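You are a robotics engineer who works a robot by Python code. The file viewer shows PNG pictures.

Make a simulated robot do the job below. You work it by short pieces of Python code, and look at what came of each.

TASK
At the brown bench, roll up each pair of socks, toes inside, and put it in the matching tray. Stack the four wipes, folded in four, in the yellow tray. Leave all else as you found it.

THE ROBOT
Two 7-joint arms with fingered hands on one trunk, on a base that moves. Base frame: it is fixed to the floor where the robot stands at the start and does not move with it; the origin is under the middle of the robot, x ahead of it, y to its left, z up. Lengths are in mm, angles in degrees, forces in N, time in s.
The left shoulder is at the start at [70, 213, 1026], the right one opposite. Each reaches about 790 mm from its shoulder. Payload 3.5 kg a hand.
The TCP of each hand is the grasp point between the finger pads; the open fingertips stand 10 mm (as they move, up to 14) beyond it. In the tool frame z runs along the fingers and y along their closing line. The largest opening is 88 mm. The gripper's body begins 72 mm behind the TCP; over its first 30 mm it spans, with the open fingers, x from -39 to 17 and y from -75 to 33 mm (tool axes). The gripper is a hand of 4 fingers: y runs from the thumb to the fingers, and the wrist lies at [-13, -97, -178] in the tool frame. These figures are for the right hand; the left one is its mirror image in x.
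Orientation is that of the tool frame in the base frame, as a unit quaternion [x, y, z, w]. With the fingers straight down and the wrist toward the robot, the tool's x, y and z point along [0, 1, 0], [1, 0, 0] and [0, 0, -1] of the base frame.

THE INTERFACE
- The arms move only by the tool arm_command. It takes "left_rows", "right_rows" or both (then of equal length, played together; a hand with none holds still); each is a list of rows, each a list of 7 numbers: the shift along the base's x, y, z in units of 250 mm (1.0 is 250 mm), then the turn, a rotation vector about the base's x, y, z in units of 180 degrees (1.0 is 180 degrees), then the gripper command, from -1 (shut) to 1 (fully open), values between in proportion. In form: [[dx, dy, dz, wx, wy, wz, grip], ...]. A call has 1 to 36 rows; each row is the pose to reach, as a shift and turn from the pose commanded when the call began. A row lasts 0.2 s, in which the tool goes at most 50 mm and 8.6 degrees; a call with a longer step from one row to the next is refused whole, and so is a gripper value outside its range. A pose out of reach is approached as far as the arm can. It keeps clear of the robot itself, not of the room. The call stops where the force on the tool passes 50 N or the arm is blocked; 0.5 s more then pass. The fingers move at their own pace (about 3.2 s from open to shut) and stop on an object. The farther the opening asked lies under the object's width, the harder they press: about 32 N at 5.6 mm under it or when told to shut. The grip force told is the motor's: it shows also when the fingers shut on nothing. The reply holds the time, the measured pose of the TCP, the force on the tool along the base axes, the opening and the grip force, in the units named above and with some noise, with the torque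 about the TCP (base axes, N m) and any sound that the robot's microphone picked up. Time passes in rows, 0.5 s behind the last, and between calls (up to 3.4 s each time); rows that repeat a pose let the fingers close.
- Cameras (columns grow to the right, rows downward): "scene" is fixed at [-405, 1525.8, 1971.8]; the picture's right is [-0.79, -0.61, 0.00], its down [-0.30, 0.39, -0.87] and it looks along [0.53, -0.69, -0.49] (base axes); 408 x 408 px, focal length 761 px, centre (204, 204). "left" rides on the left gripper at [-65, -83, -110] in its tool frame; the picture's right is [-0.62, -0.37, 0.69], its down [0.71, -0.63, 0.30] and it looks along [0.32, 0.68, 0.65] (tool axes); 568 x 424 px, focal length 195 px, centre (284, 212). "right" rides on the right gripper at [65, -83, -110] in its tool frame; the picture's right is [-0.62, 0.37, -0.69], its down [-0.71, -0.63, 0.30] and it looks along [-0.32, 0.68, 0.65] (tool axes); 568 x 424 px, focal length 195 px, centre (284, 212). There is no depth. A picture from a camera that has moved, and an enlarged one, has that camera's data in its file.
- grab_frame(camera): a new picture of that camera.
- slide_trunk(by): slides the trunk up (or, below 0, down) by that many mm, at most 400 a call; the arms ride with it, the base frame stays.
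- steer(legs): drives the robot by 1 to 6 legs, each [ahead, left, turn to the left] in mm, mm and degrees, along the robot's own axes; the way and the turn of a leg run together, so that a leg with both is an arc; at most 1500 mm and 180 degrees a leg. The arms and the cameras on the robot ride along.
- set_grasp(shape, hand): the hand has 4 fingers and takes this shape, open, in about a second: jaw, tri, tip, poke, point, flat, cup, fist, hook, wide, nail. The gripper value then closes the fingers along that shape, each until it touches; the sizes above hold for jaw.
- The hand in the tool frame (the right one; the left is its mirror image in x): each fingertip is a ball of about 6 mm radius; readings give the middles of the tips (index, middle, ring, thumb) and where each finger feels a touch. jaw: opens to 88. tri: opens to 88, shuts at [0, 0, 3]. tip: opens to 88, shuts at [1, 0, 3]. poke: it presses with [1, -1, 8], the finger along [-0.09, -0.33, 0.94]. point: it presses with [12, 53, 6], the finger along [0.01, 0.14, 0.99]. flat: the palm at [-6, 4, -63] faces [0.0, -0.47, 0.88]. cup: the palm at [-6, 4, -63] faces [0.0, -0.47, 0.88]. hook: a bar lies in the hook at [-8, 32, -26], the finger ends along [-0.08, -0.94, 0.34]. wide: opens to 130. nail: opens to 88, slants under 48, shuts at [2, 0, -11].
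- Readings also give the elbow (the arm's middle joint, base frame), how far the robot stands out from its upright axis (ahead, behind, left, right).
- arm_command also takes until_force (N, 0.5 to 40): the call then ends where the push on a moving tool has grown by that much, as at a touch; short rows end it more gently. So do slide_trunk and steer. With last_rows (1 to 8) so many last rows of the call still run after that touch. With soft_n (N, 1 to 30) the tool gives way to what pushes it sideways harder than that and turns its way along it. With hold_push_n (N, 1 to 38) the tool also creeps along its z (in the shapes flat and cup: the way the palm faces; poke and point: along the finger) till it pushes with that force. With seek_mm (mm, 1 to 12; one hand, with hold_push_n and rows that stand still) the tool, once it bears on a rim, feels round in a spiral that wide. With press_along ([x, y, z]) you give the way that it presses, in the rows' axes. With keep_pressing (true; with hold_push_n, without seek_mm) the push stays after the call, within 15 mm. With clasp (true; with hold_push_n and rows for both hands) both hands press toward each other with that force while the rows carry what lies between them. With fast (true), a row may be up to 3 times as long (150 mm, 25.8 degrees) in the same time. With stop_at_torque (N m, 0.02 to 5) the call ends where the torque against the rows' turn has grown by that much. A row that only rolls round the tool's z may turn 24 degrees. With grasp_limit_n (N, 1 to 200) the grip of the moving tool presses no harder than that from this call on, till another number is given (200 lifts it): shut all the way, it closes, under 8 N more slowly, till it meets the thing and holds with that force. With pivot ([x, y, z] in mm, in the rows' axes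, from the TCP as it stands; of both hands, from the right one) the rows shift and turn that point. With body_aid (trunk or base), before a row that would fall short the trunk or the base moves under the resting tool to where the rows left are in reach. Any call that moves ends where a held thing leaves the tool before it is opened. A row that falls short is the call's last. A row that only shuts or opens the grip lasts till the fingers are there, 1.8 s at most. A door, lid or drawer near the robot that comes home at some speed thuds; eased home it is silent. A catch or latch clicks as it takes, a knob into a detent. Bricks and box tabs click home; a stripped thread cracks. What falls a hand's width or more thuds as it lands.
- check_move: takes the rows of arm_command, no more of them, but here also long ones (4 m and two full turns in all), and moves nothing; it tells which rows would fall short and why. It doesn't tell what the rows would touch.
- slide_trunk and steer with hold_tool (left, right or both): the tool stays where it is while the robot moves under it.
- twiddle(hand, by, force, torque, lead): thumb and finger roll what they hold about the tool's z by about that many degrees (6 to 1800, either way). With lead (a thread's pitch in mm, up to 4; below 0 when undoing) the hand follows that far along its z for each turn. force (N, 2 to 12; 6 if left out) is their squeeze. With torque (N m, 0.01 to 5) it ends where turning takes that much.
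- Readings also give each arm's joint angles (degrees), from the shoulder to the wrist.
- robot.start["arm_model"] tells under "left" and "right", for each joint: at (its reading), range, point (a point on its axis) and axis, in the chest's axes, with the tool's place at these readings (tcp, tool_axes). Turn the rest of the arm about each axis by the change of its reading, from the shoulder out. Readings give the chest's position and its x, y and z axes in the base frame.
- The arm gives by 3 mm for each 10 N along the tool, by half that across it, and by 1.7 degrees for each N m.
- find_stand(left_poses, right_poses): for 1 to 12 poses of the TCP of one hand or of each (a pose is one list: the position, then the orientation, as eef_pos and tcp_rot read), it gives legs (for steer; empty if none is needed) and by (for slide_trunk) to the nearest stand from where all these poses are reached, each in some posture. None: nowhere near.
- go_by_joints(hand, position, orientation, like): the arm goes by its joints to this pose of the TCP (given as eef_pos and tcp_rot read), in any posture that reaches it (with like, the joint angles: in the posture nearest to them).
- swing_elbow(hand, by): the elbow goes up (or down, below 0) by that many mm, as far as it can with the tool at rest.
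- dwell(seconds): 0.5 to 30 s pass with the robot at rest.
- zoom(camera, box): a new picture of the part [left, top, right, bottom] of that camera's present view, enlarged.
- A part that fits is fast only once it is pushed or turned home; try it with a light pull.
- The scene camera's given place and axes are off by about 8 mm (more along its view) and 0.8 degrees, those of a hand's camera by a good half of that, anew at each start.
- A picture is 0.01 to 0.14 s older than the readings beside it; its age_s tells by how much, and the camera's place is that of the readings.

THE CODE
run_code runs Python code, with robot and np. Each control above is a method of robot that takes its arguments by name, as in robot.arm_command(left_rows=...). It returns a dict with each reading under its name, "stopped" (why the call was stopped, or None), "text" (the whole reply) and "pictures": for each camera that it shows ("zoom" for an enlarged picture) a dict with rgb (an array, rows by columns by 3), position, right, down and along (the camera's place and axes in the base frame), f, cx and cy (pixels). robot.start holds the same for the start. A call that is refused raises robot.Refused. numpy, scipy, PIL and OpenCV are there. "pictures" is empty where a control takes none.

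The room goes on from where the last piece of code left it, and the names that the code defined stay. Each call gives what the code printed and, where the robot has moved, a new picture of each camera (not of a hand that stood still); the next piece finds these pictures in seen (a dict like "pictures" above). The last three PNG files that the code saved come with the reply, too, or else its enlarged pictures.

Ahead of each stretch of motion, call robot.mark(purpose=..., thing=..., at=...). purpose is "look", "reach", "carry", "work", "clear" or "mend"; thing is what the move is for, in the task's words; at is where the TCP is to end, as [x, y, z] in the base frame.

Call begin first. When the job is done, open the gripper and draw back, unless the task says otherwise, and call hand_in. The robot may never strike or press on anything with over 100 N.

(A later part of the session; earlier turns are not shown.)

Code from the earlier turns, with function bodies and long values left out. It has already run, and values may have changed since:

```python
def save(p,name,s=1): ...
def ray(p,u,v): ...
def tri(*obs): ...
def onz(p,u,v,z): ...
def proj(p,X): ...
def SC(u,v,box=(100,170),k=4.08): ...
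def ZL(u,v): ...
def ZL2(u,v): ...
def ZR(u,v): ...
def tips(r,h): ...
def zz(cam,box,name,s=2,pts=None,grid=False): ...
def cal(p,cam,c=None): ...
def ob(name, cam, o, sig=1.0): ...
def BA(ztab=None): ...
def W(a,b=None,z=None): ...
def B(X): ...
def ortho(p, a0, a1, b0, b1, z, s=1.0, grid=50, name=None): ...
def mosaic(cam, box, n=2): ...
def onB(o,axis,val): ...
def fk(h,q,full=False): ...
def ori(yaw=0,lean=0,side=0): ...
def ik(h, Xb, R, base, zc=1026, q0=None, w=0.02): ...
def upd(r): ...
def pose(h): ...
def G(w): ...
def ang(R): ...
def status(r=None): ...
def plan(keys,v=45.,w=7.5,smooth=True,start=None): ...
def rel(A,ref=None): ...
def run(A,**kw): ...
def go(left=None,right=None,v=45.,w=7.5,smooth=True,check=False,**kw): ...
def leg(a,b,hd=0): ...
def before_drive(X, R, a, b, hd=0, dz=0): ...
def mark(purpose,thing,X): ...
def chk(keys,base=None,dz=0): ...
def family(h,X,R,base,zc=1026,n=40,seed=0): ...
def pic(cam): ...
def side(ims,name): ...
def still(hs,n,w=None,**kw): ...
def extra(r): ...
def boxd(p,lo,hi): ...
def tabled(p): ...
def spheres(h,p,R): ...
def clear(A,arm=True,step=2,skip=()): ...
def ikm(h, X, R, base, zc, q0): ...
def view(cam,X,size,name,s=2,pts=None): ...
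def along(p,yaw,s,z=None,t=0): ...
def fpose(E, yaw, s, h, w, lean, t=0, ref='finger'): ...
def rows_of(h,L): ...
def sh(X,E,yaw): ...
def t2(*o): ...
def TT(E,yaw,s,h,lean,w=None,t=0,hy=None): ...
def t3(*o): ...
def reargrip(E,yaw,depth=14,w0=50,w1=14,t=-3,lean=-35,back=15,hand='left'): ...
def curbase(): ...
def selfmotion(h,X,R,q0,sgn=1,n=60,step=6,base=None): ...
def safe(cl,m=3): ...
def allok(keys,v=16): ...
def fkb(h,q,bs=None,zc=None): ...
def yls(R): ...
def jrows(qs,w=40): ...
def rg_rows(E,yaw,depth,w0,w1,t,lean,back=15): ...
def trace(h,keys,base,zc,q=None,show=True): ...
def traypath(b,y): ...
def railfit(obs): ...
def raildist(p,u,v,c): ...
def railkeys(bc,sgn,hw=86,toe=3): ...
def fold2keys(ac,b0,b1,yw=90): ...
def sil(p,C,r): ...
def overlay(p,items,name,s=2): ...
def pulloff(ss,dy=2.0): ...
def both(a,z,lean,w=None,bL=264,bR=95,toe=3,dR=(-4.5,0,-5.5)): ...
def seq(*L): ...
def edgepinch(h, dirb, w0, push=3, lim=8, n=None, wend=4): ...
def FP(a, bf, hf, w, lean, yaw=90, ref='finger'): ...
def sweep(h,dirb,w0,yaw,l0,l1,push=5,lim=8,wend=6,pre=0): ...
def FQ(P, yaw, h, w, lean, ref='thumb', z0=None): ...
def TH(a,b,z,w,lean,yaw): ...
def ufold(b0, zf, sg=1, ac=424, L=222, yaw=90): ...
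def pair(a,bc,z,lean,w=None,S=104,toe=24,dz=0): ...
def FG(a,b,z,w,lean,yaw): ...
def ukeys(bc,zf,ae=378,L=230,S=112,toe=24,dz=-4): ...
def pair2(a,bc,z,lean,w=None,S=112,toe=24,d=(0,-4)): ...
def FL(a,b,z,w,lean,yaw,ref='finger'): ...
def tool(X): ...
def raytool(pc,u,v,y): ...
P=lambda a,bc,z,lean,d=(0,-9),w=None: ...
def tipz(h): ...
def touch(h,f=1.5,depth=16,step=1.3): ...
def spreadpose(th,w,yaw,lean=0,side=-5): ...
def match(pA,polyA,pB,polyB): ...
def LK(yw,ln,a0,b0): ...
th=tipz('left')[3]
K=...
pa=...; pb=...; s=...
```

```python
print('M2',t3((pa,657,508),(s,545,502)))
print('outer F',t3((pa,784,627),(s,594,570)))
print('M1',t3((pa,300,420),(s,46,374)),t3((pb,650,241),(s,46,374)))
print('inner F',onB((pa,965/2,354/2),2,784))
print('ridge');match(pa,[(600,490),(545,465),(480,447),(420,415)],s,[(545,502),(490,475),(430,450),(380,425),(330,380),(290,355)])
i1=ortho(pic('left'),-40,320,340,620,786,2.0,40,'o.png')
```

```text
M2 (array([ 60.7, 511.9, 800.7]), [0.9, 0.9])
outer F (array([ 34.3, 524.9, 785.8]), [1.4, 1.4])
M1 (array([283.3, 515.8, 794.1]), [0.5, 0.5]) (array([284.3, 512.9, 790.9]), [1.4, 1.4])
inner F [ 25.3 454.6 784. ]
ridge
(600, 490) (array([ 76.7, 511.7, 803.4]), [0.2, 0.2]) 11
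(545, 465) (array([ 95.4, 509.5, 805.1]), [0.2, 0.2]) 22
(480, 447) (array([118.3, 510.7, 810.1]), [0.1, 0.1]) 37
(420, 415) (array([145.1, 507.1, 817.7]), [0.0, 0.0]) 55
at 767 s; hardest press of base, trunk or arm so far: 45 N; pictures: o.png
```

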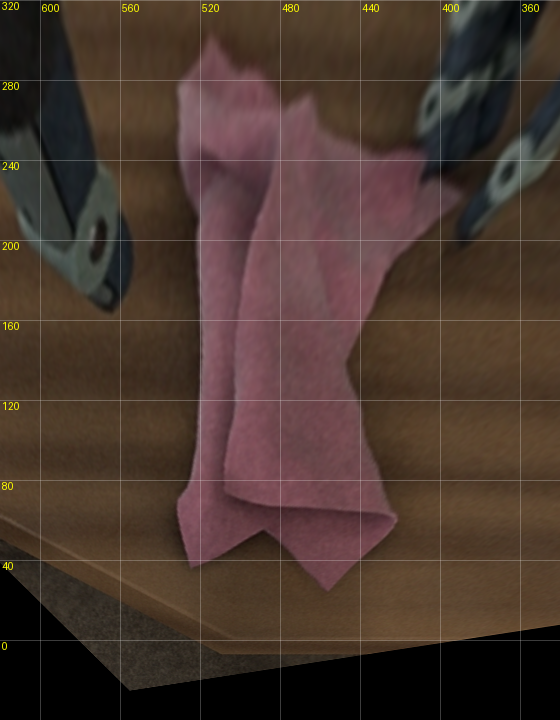

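```python
K={'left':[TH(52,540,830,32,-28,-45),TH(55,534,800,30,-28,-50),TH(66,520,797,30,-28,-50),TH(77,505,797.5,30,-28,-50)]}
if allok(K,20):
    mark('mend','pink wipe',K['left'][-1][0])
    go(**K,v=[35,20,8,8],w=7)
    status();print(tipz('left').round(1))
    pa=view('left',(80,500,800),130,'l.png');s=view('scene',(80,500,800),180,'s.png')
```

```text
left [ 88.5 491.6 809.8] yaw/lean/side [-50.1 -28.   -0.5] w 31.1 gf 0.1 F [-0.2, -0.3, -0.1] q [102, 56, 54, 111, -1, 2, -92] elbow [-193.3  823.7 1053.2]
right [215.7 394.8 791.5] yaw/lean/side [22.1  4.2 -0.2] w 24.3 gf 0.1 F [0.0, 1.7, 3.7] q [104, -5, 50, 50, 39, -14, -42] elbow [ -83.8  213.  1085. ]
t 769.6 base [-443.3  378.9] 0.6 chest z 1030.7 stopped None
[[ 97.1 473.  816.9]
 [108.2 481.7 817.2]
 [118.3 491.8 820.1]
 [ 76.9 505.6 797.3]]
at 770 s; hardest press of base, trunk or arm so far: 45 N; pictures: scene, left, l.png, s.png
```

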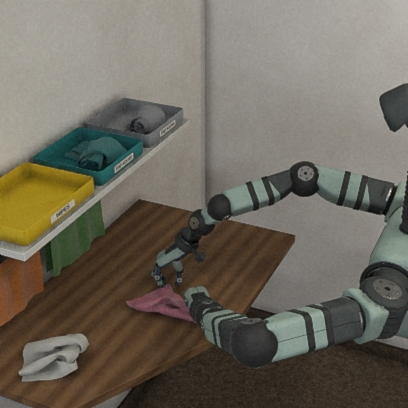

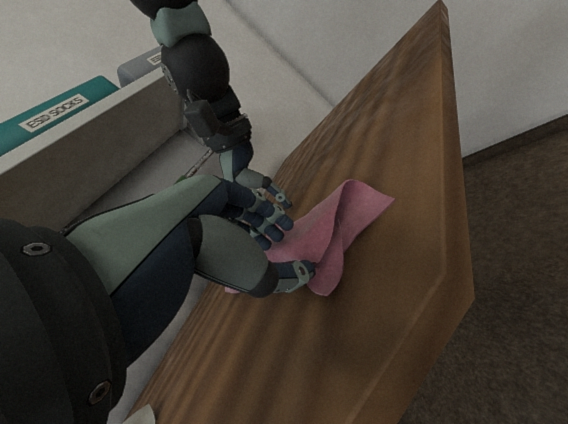

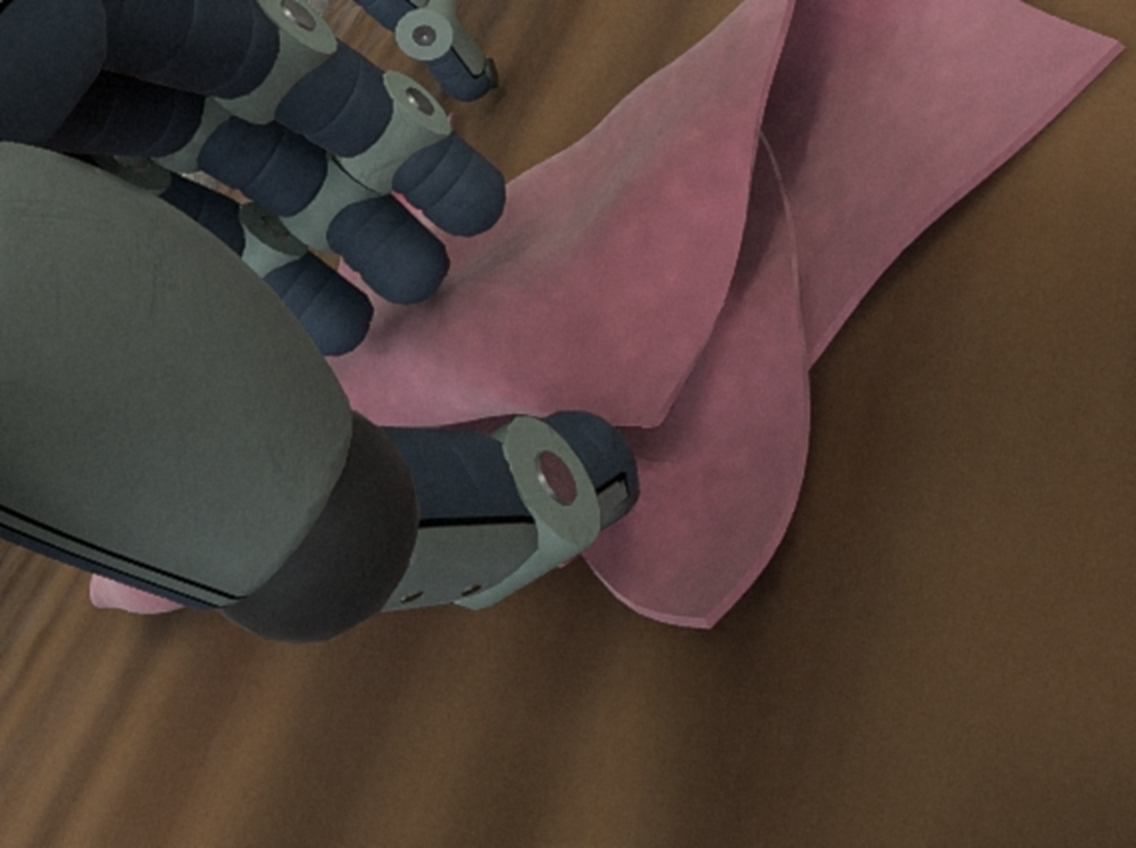

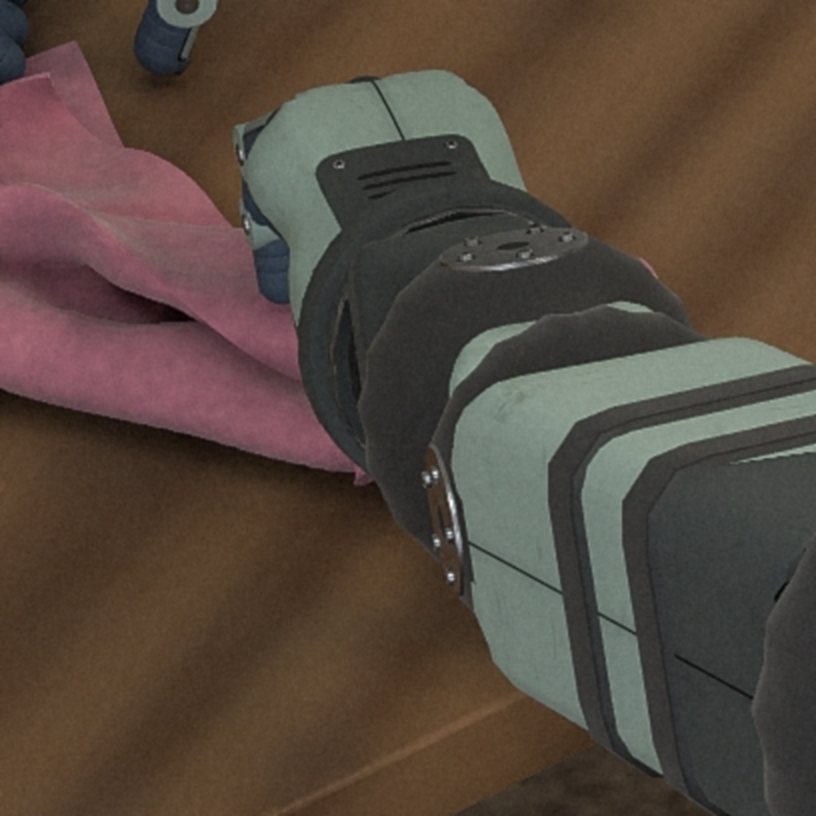

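```python
K={'left':[TH(77,505,796,26,-14,-50),TH(77,505,796,14,-12,-50),TH(77,505,796.5,2,-14,-50)]}
if allok(K,6):
    mark('mend','pink wipe',K['left'][-1][0])
    go(**K,v=[6,2.5,2.5],w=5,grasp_limit_n=8)
    still(['left'],2,0,grasp_limit_n=8)
    status();print(tipz('left').round(1))
    pa=view('left',(80,500,800),130,'l.png')
```

```text
left [ 81.2 499.8 801.4] yaw/lean/side [-50.  -13.7   0.3] w 5.8 gf 8.4 F [0.0, -0.6, -0.1] q [111, 50, 53, 111, 16, 2, -82] elbow [-176.4  803.1 1087.1]
right [215.8 394.4 791.5] yaw/lean/side [22.1  4.1 -0.3] w 24.1 gf 0.0 F [0.3, 0.5, 4.4] q [104, -5, 50, 50, 39, -14, -42] elbow [ -83.8  213.  1085. ]
t 772.7 base [-443.3  378.9] 0.6 chest z 1030.7 stopped None
[[ 82.3 489.8 800.2]
 [ 92.6 500.1 801.2]
 [101.2 512.1 803. ]
 [ 78.3 502.1 800.5]]
at 773 s; hardest press of base, trunk or arm so far: 45 N; pictures: scene, left, l.png
```

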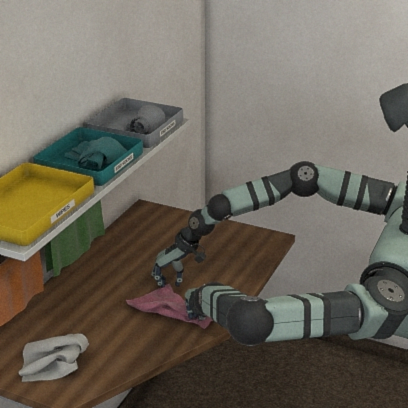

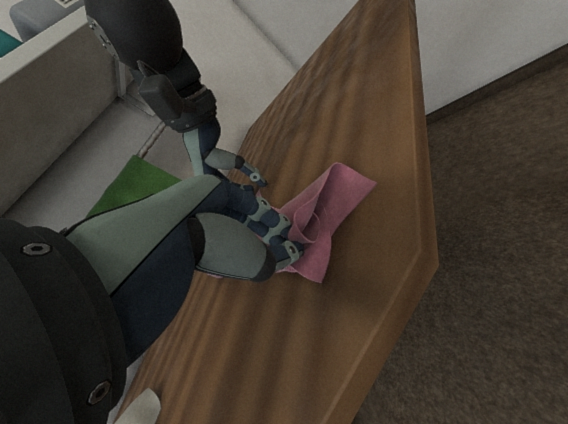

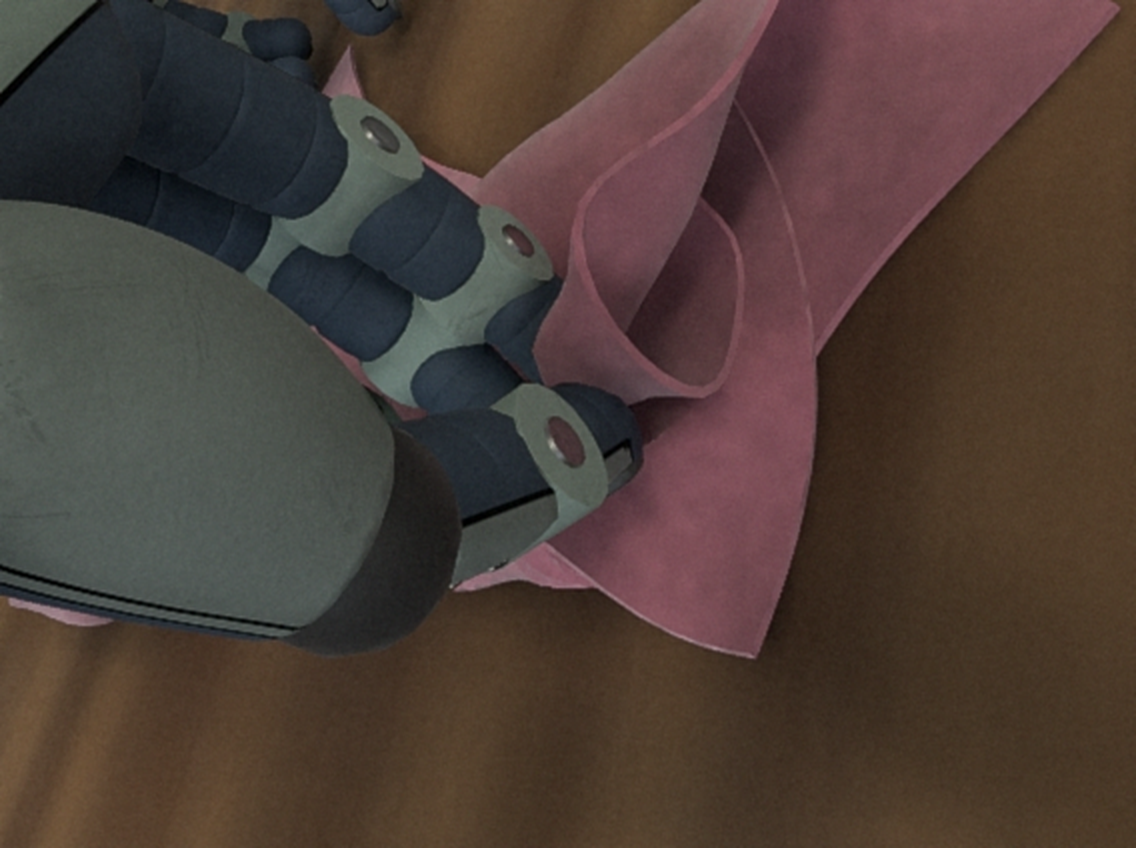

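```python
K={'left':[((80,503,815),None,None),((72,525,835),ori(-48,-18),None)]}
mark('mend','pink wipe',K['left'][-1][0])
go(**K,v=10,w=5)
status();print(tipz('left').round(1))
pa=view('left',(80,500,800),220,'l.png');s=view('scene',(130,490,800),330,'s.png')
```

```text
left [ 71.7 525.3 834.7] yaw/lean/side [-48.1 -17.9   0.2] w 5.9 gf 7.9 F [0.0, -0.6, -0.3] q [116, 59, 52, 116, 16, 1, -83] elbow [-213.1  831.3 1088.9]
right [215.8 394.6 791.3] yaw/lean/side [22.1  4.2 -0.2] w 24.7 gf 0.0 F [0.3, 0.9, 4.3] q [104, -5, 50, 50, 39, -14, -42] elbow [ -83.8  213.  1085. ]
t 774.5 base [-443.3  378.9] 0.6 chest z 1030.7 stopped None
[[ 73.2 515.3 834.2]
 [ 83.1 525.9 835.1]
 [ 91.2 538.3 836.5]
 [ 68.8 527.5 833.6]]
at 775 s; hardest press of base, trunk or arm so far: 45 N; pictures: scene, left, l.png, s.png
```

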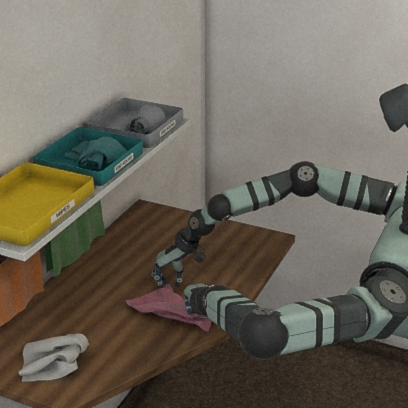

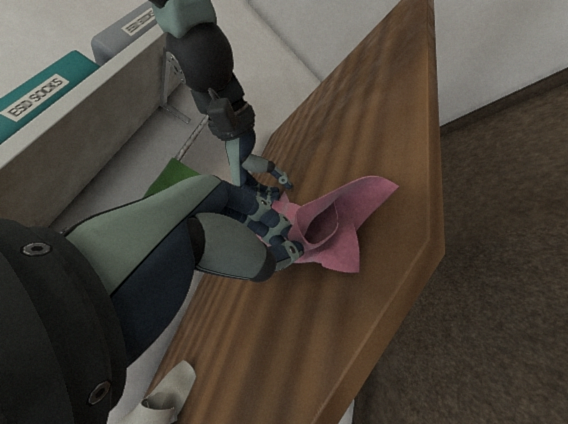

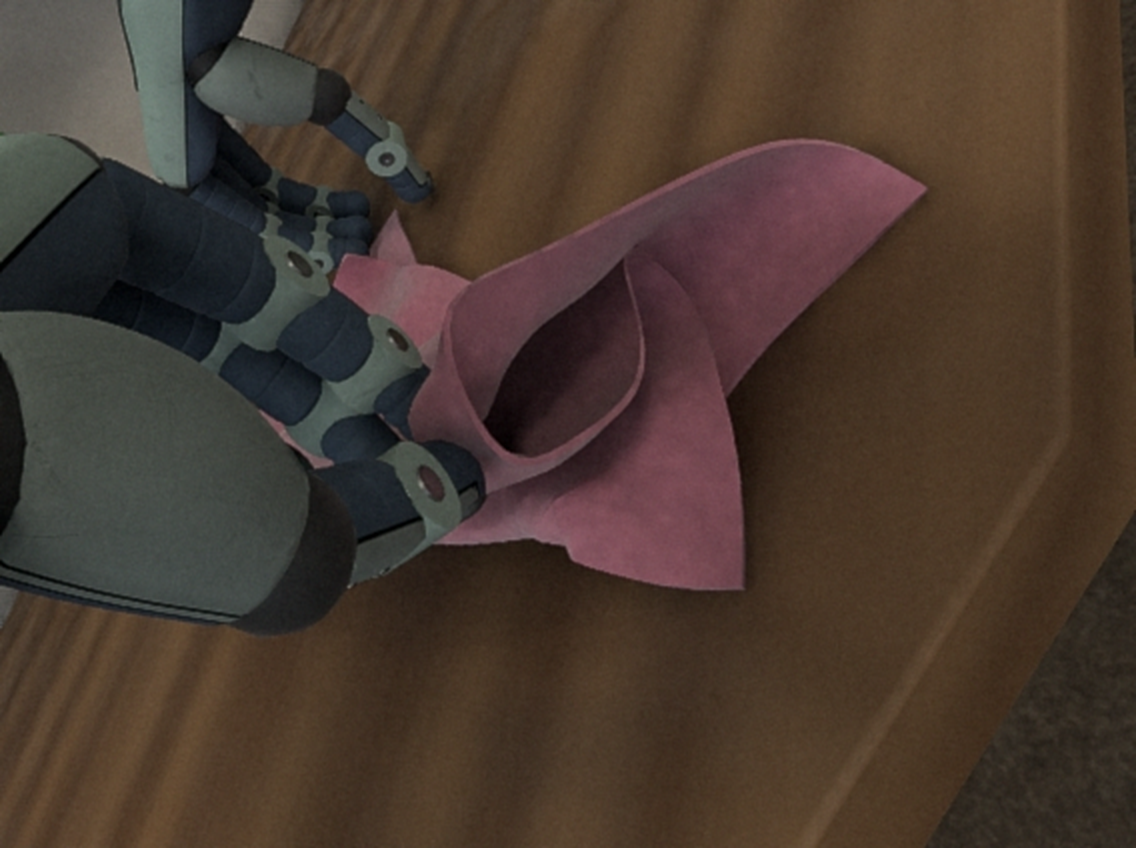

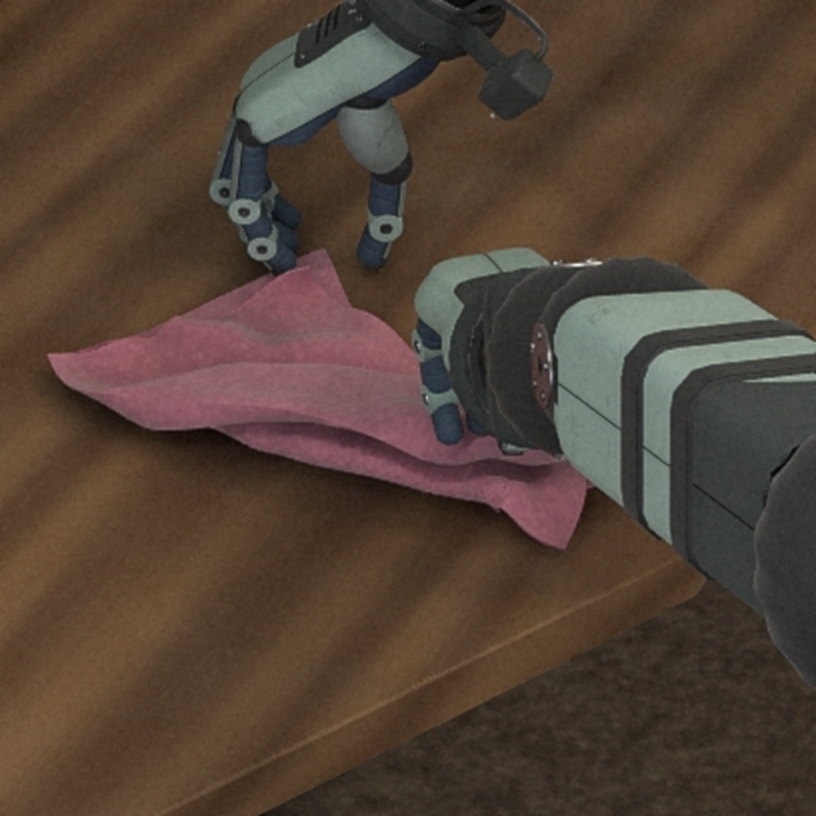

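```python
K={'left':[((66,565,845),ori(-50,-20),None),((78,600,825),ori(-55,-20),None),((82,608,812),ori(-58,-20),None)]}
if allok(K,14):
    mark('mend','pink wipe',K['left'][-1][0])
    go(**K,v=12,w=5)
status();print(tipz('left').round(1))
pa=view('left',(100,520,790),330,'l.png');s=view('scene',(140,510,790),360,'s.png');pb=view('right',(190,470,790),300,'r.png')
```

```text
left [ 83.3 608.5 812.2] yaw/lean/side [-58.  -20.1  -0.2] w 5.9 gf 8.6 F [0.3, -0.6, -0.3] q [112, 65, 49, 100, 12, -25, -100] elbow [-236.7  849.3 1067. ]
right [215.7 394.7 791.4] yaw/lean/side [22.1  4.1 -0.3] w 24.3 gf 0.1 F [-0.4, 0.8, 4.5] q [104, -5, 50, 50, 39, -14, -42] elbow [ -84.2  212.1 1085. ]
t 777.4 base [-443.3  378.9] 0.6 chest z 1029.7 stopped None
[[ 83.  598.3 812. ]
 [ 94.6 607.1 812.8]
 [104.8 617.9 814. ]
 [ 80.9 611.  810.9]]
at 778 s; hardest press of base, trunk or arm so far: 45 N; pictures: scene, left, l.png, s.png, r.png
```

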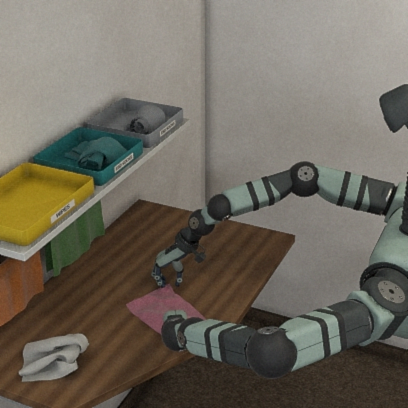

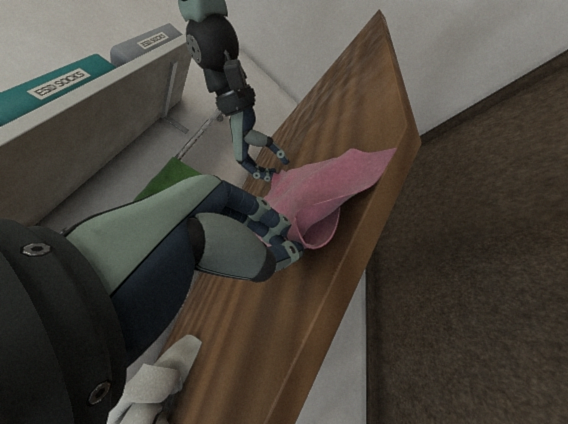

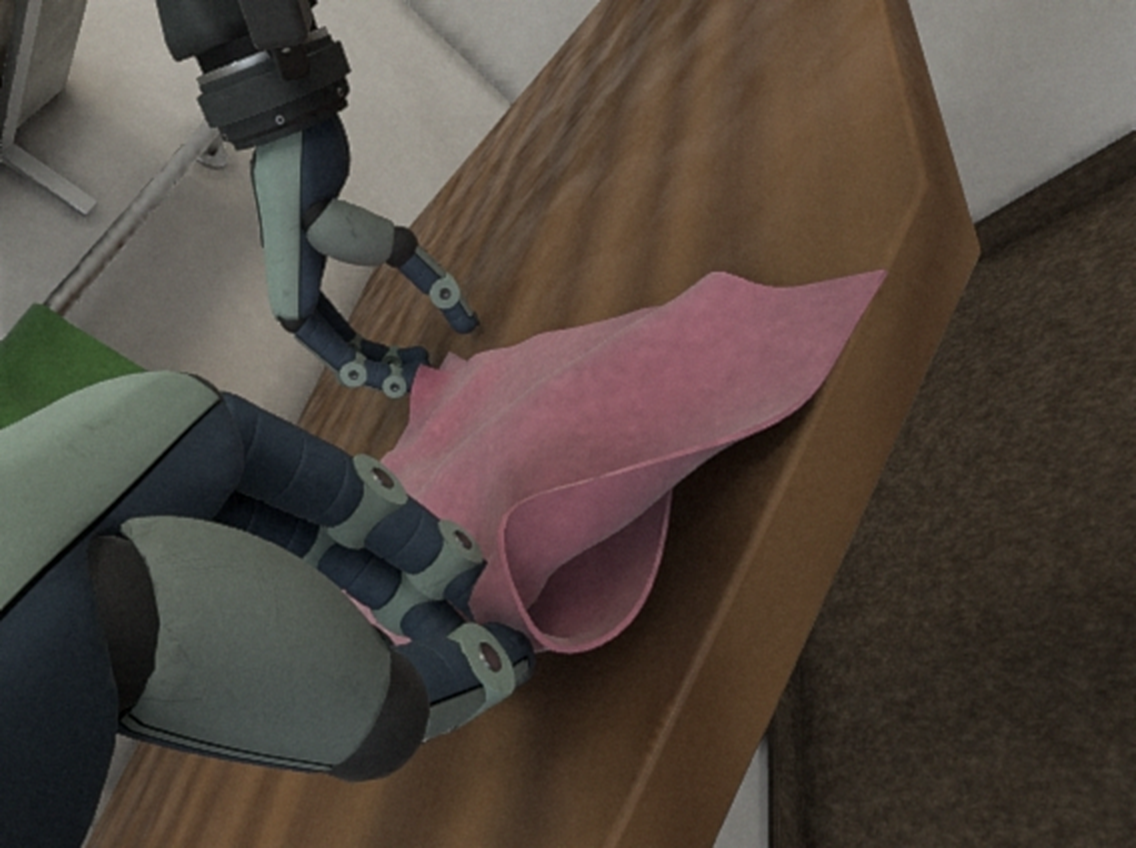

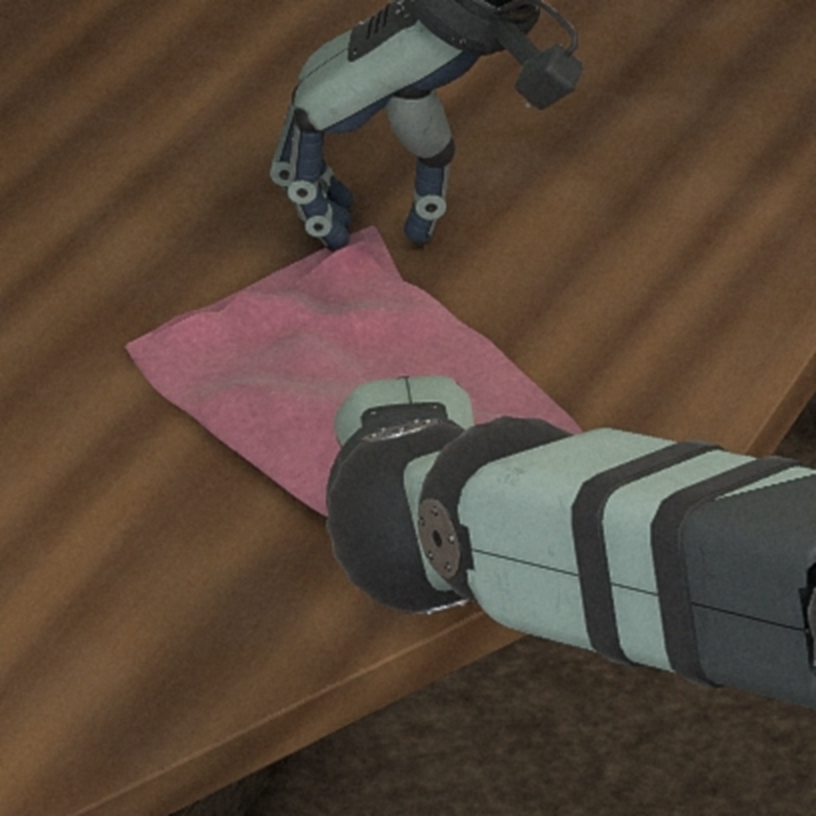

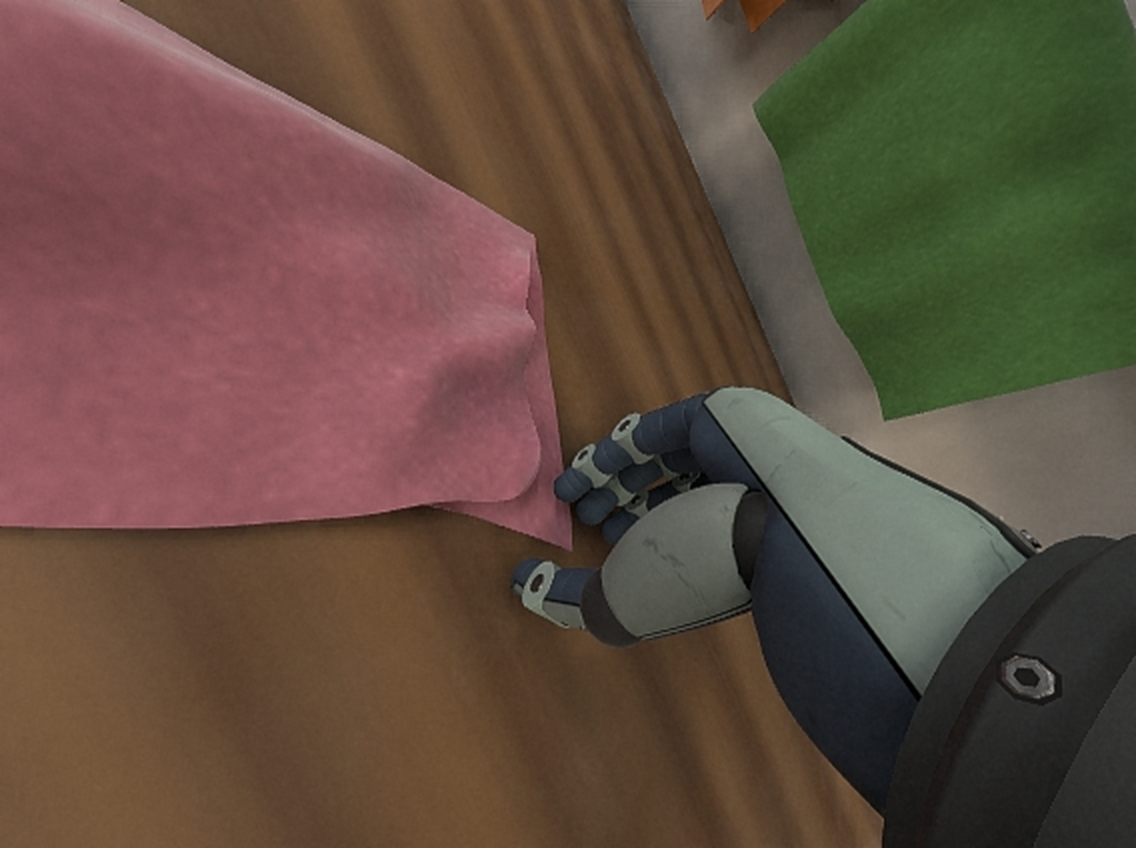

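```python
K={'right':[((210,400,815),ori(22,-5),15),TH(180,446,812,3,-20,22),TH(183,443,790,3,-20,22),TH(205,422,789,3,-20,22),TH(228,401,788.5,3,-20,22),TH(228,395,830,20,-22,22),TH(30,420,860,50,-30,15)]}
if allok(K,25):
    mark('mend','pink wipe',K['right'][-1][0])
    go(**K,v=[20,30,12,10,10,25,44],w=7)
status()
pa=view('left',(70,540,790),250,'l.png');s=view('scene',(140,510,790),360,'s.png');pb=view('right',(90,510,790),330,'r.png')
```

```text
left [ 83.5 608.4 812. ] yaw/lean/side [-58.  -20.1  -0.2] w 5.9 gf 8.4 F [-0.1, -0.7, -0.5] q [112, 65, 49, 100, 12, -25, -100] elbow [-235.6  849.1 1066.1]
right [ 53.4 427.4 876.2] yaw/lean/side [ 15. -30.  -0.] w 49.1 gf 0.0 F [0.7, 2.3, 0.6] q [119, 0, 66, 119, 74, 51, 19] elbow [-106.7  189.7 1160.9]
t 782.4 base [-443.3  378.9] 0.6 chest z 1029.2 stopped None
at 782 s; hardest press of base, trunk or arm so far: 45 N; pictures: scene, right, l.png, s.png, r.png
```

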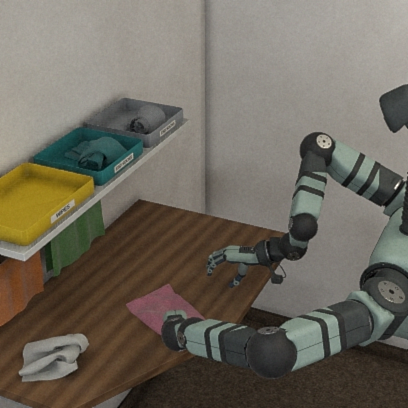

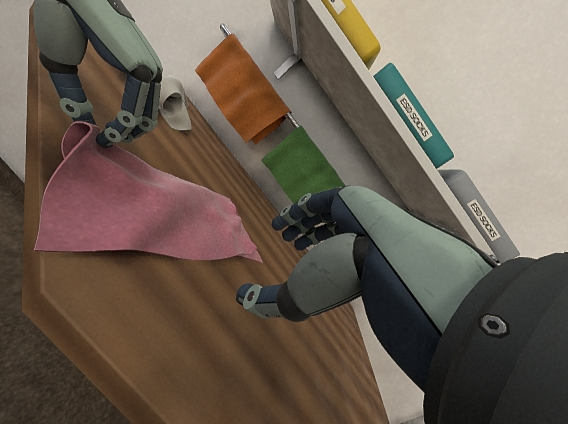

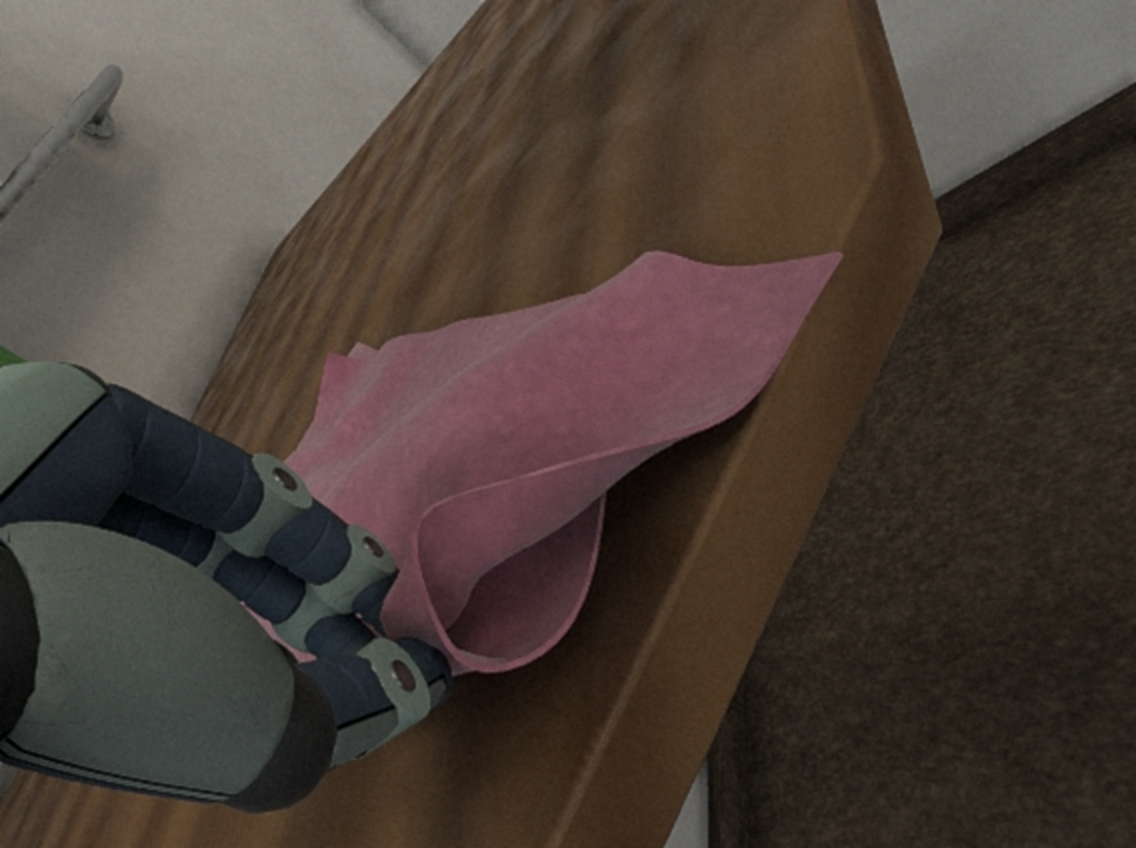

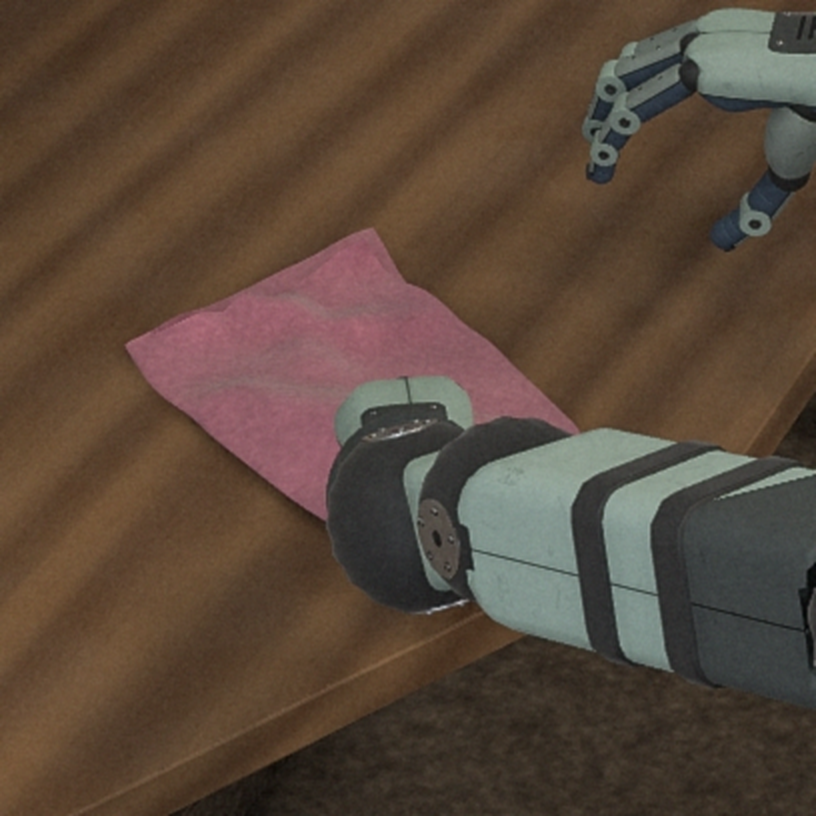

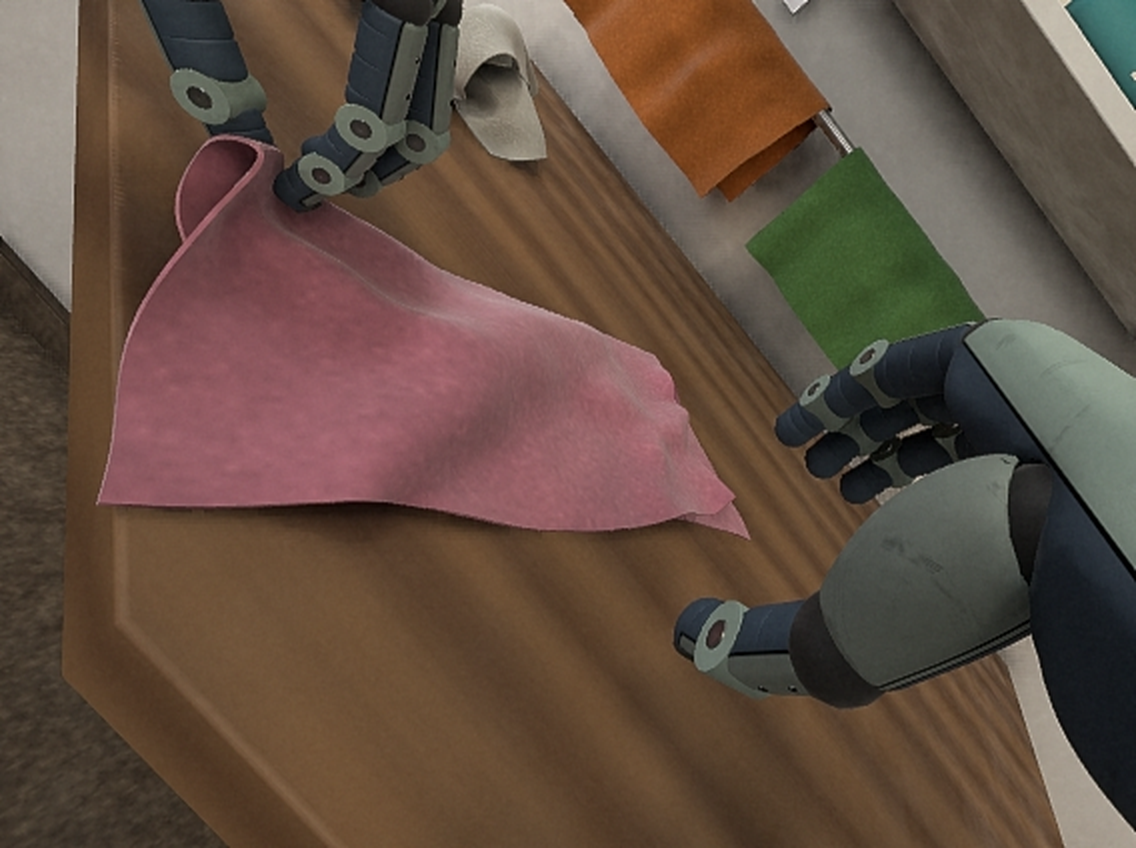

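```python
K={'right':[((120,455,840),ori(15,-15),15),((150,466,803),ori(12,-6),8),((150,466,797),ori(12,-5),8)]}
if allok(K,25):
    mark('mend','pink wipe',(150,466,792))
    go(**K,v=[40,25,10],w=7)
    touch('right',2.0,10,1.0)
    p=B(pose('right')[0]);pL=B(pose('left')[0])
    K={'right':[(p+[-40,-15,-0.2],ori(17,-5),None),(p+[-79,-28,-0.2],ori(22,-5),None)],
       'left':[((32,588,810),ori(-52,-22),None),((-20,567,806),ori(-46,-25),None)]}
    if allok(K,12):
        mark('mend','pink wipe',K['left'][-1][0])
        go(**K,v=12,w=5)
status()
pa=view('left',(-10,500,780),280,'l.png');s=view('scene',(20,490,780),360,'s.png');pb=view('right',(30,480,790),330,'r.png')
```

```text
STOP: stopped in row 7 (right hand): the force on the tool changed by as much as was asked; the commanded pose now lies on the row's line, as far along as the tool got
right [150.1 466.7 791.3] [0.1, 1.3, 2.5] [789.1 789.2 790.7 788.1]
left [-19.9 567.1 806.3] yaw/lean/side [-46.  -24.9  -0.3] w 5.9 gf 8.1 F [-0.2, -0.5, -0.4] q [115, 85, 45, 133, 11, 5, -101] elbow [-326.4  881.8 1029.9]
right [ 70.5 438.3 791.2] yaw/lean/side [21.9 -4.8 -0.1] w 8.8 gf 0.1 F [0.4, 0.7, 2.0] q [111, 4, 63, 100, 49, 24, -18] elbow [ -89.4  168.3 1123.1]
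t 788.6 base [-443.3  378.9] 0.6 chest z 1029.2 stopped None
at 789 s; hardest press of base, trunk or arm so far: 45 N; pictures: scene, right, left, l.png, s.png, r.png
```

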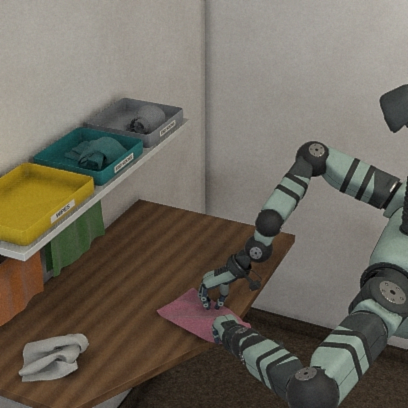

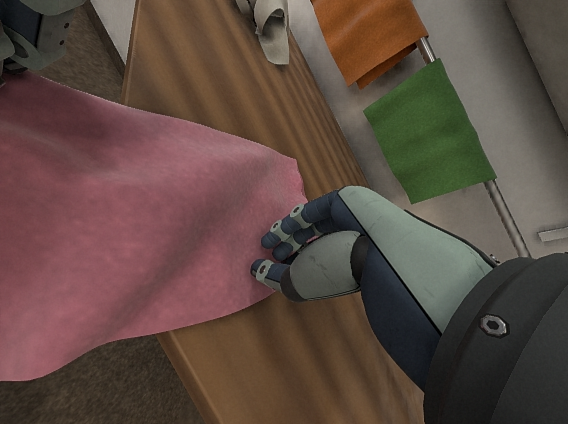

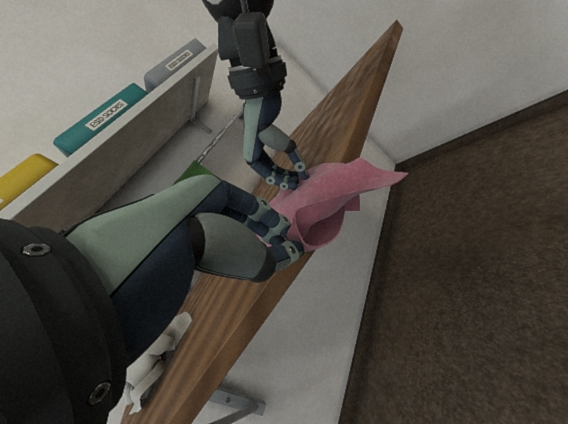

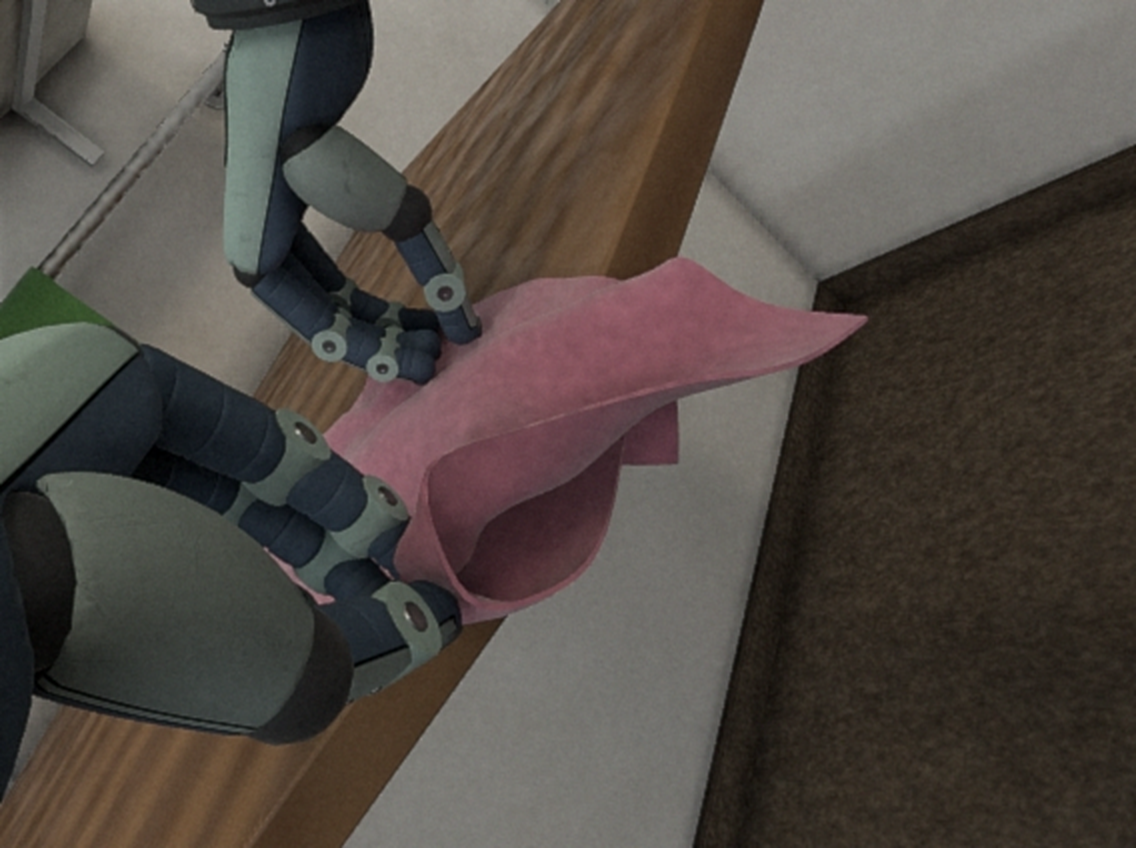

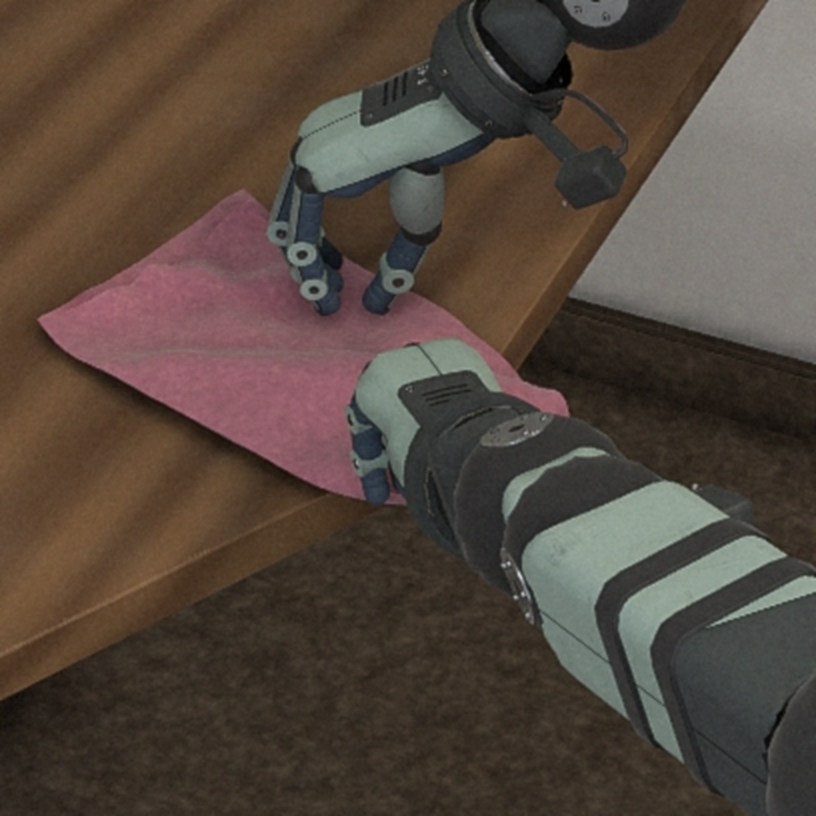

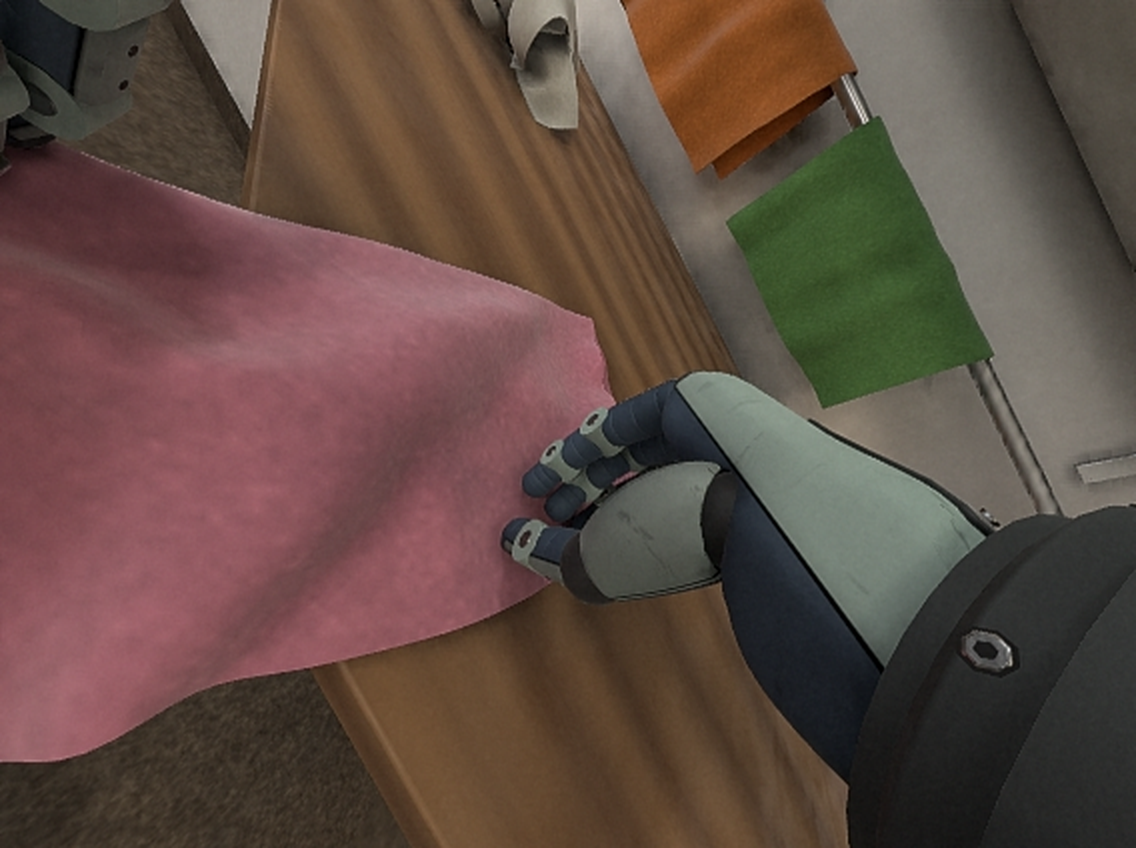

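```python
K={'right':[((66,425,820),ori(22,-12),25),TH(-20,385,815,55,-30,20),TH(-50,385,760,66,-42,19),TH(-48,410,722,70,-45,19)]}
if allok(K,25):
    mark('mend','pink wipe',K['right'][-1][0])
    go(**K,v=[20,35,30,22],w=7)
status()
pa=view('left',(-20,500,770),230,'l.png');pb=view('right',(-20,490,765),230,'r.png');s=view('scene',(0,490,770),300,'s.png')
```

```text
NOT OK right hand would fall short: row 5, 6, 7, 8, 9 (row 5: the arm would meet the robot's body; short by 5.0 mm and 2.0 degrees; another posture of the arm reaches the last pose; with body_aid the robot looks for a place from which the rows are in reach) {'right': {}}
left [-19.9 567.1 806.3] yaw/lean/side [-46.  -24.9  -0.3] w 5.9 gf 8.1 F [-0.2, -0.5, -0.4] q [115, 85, 45, 133, 11, 5, -101] elbow [-326.4  881.8 1029.9]
right [ 70.5 438.3 791.2] yaw/lean/side [21.9 -4.8 -0.1] w 8.8 gf 0.1 F [0.4, 0.7, 2.0] q [111, 4, 63, 100, 49, 24, -18] elbow [ -89.4  168.3 1123.1]
t 788.6 base [-443.3  378.9] 0.6 chest z 1029.2 stopped None
at 789 s; hardest press of base, trunk or arm so far: 45 N; pictures: scene, l.png, r.png, s.png
```

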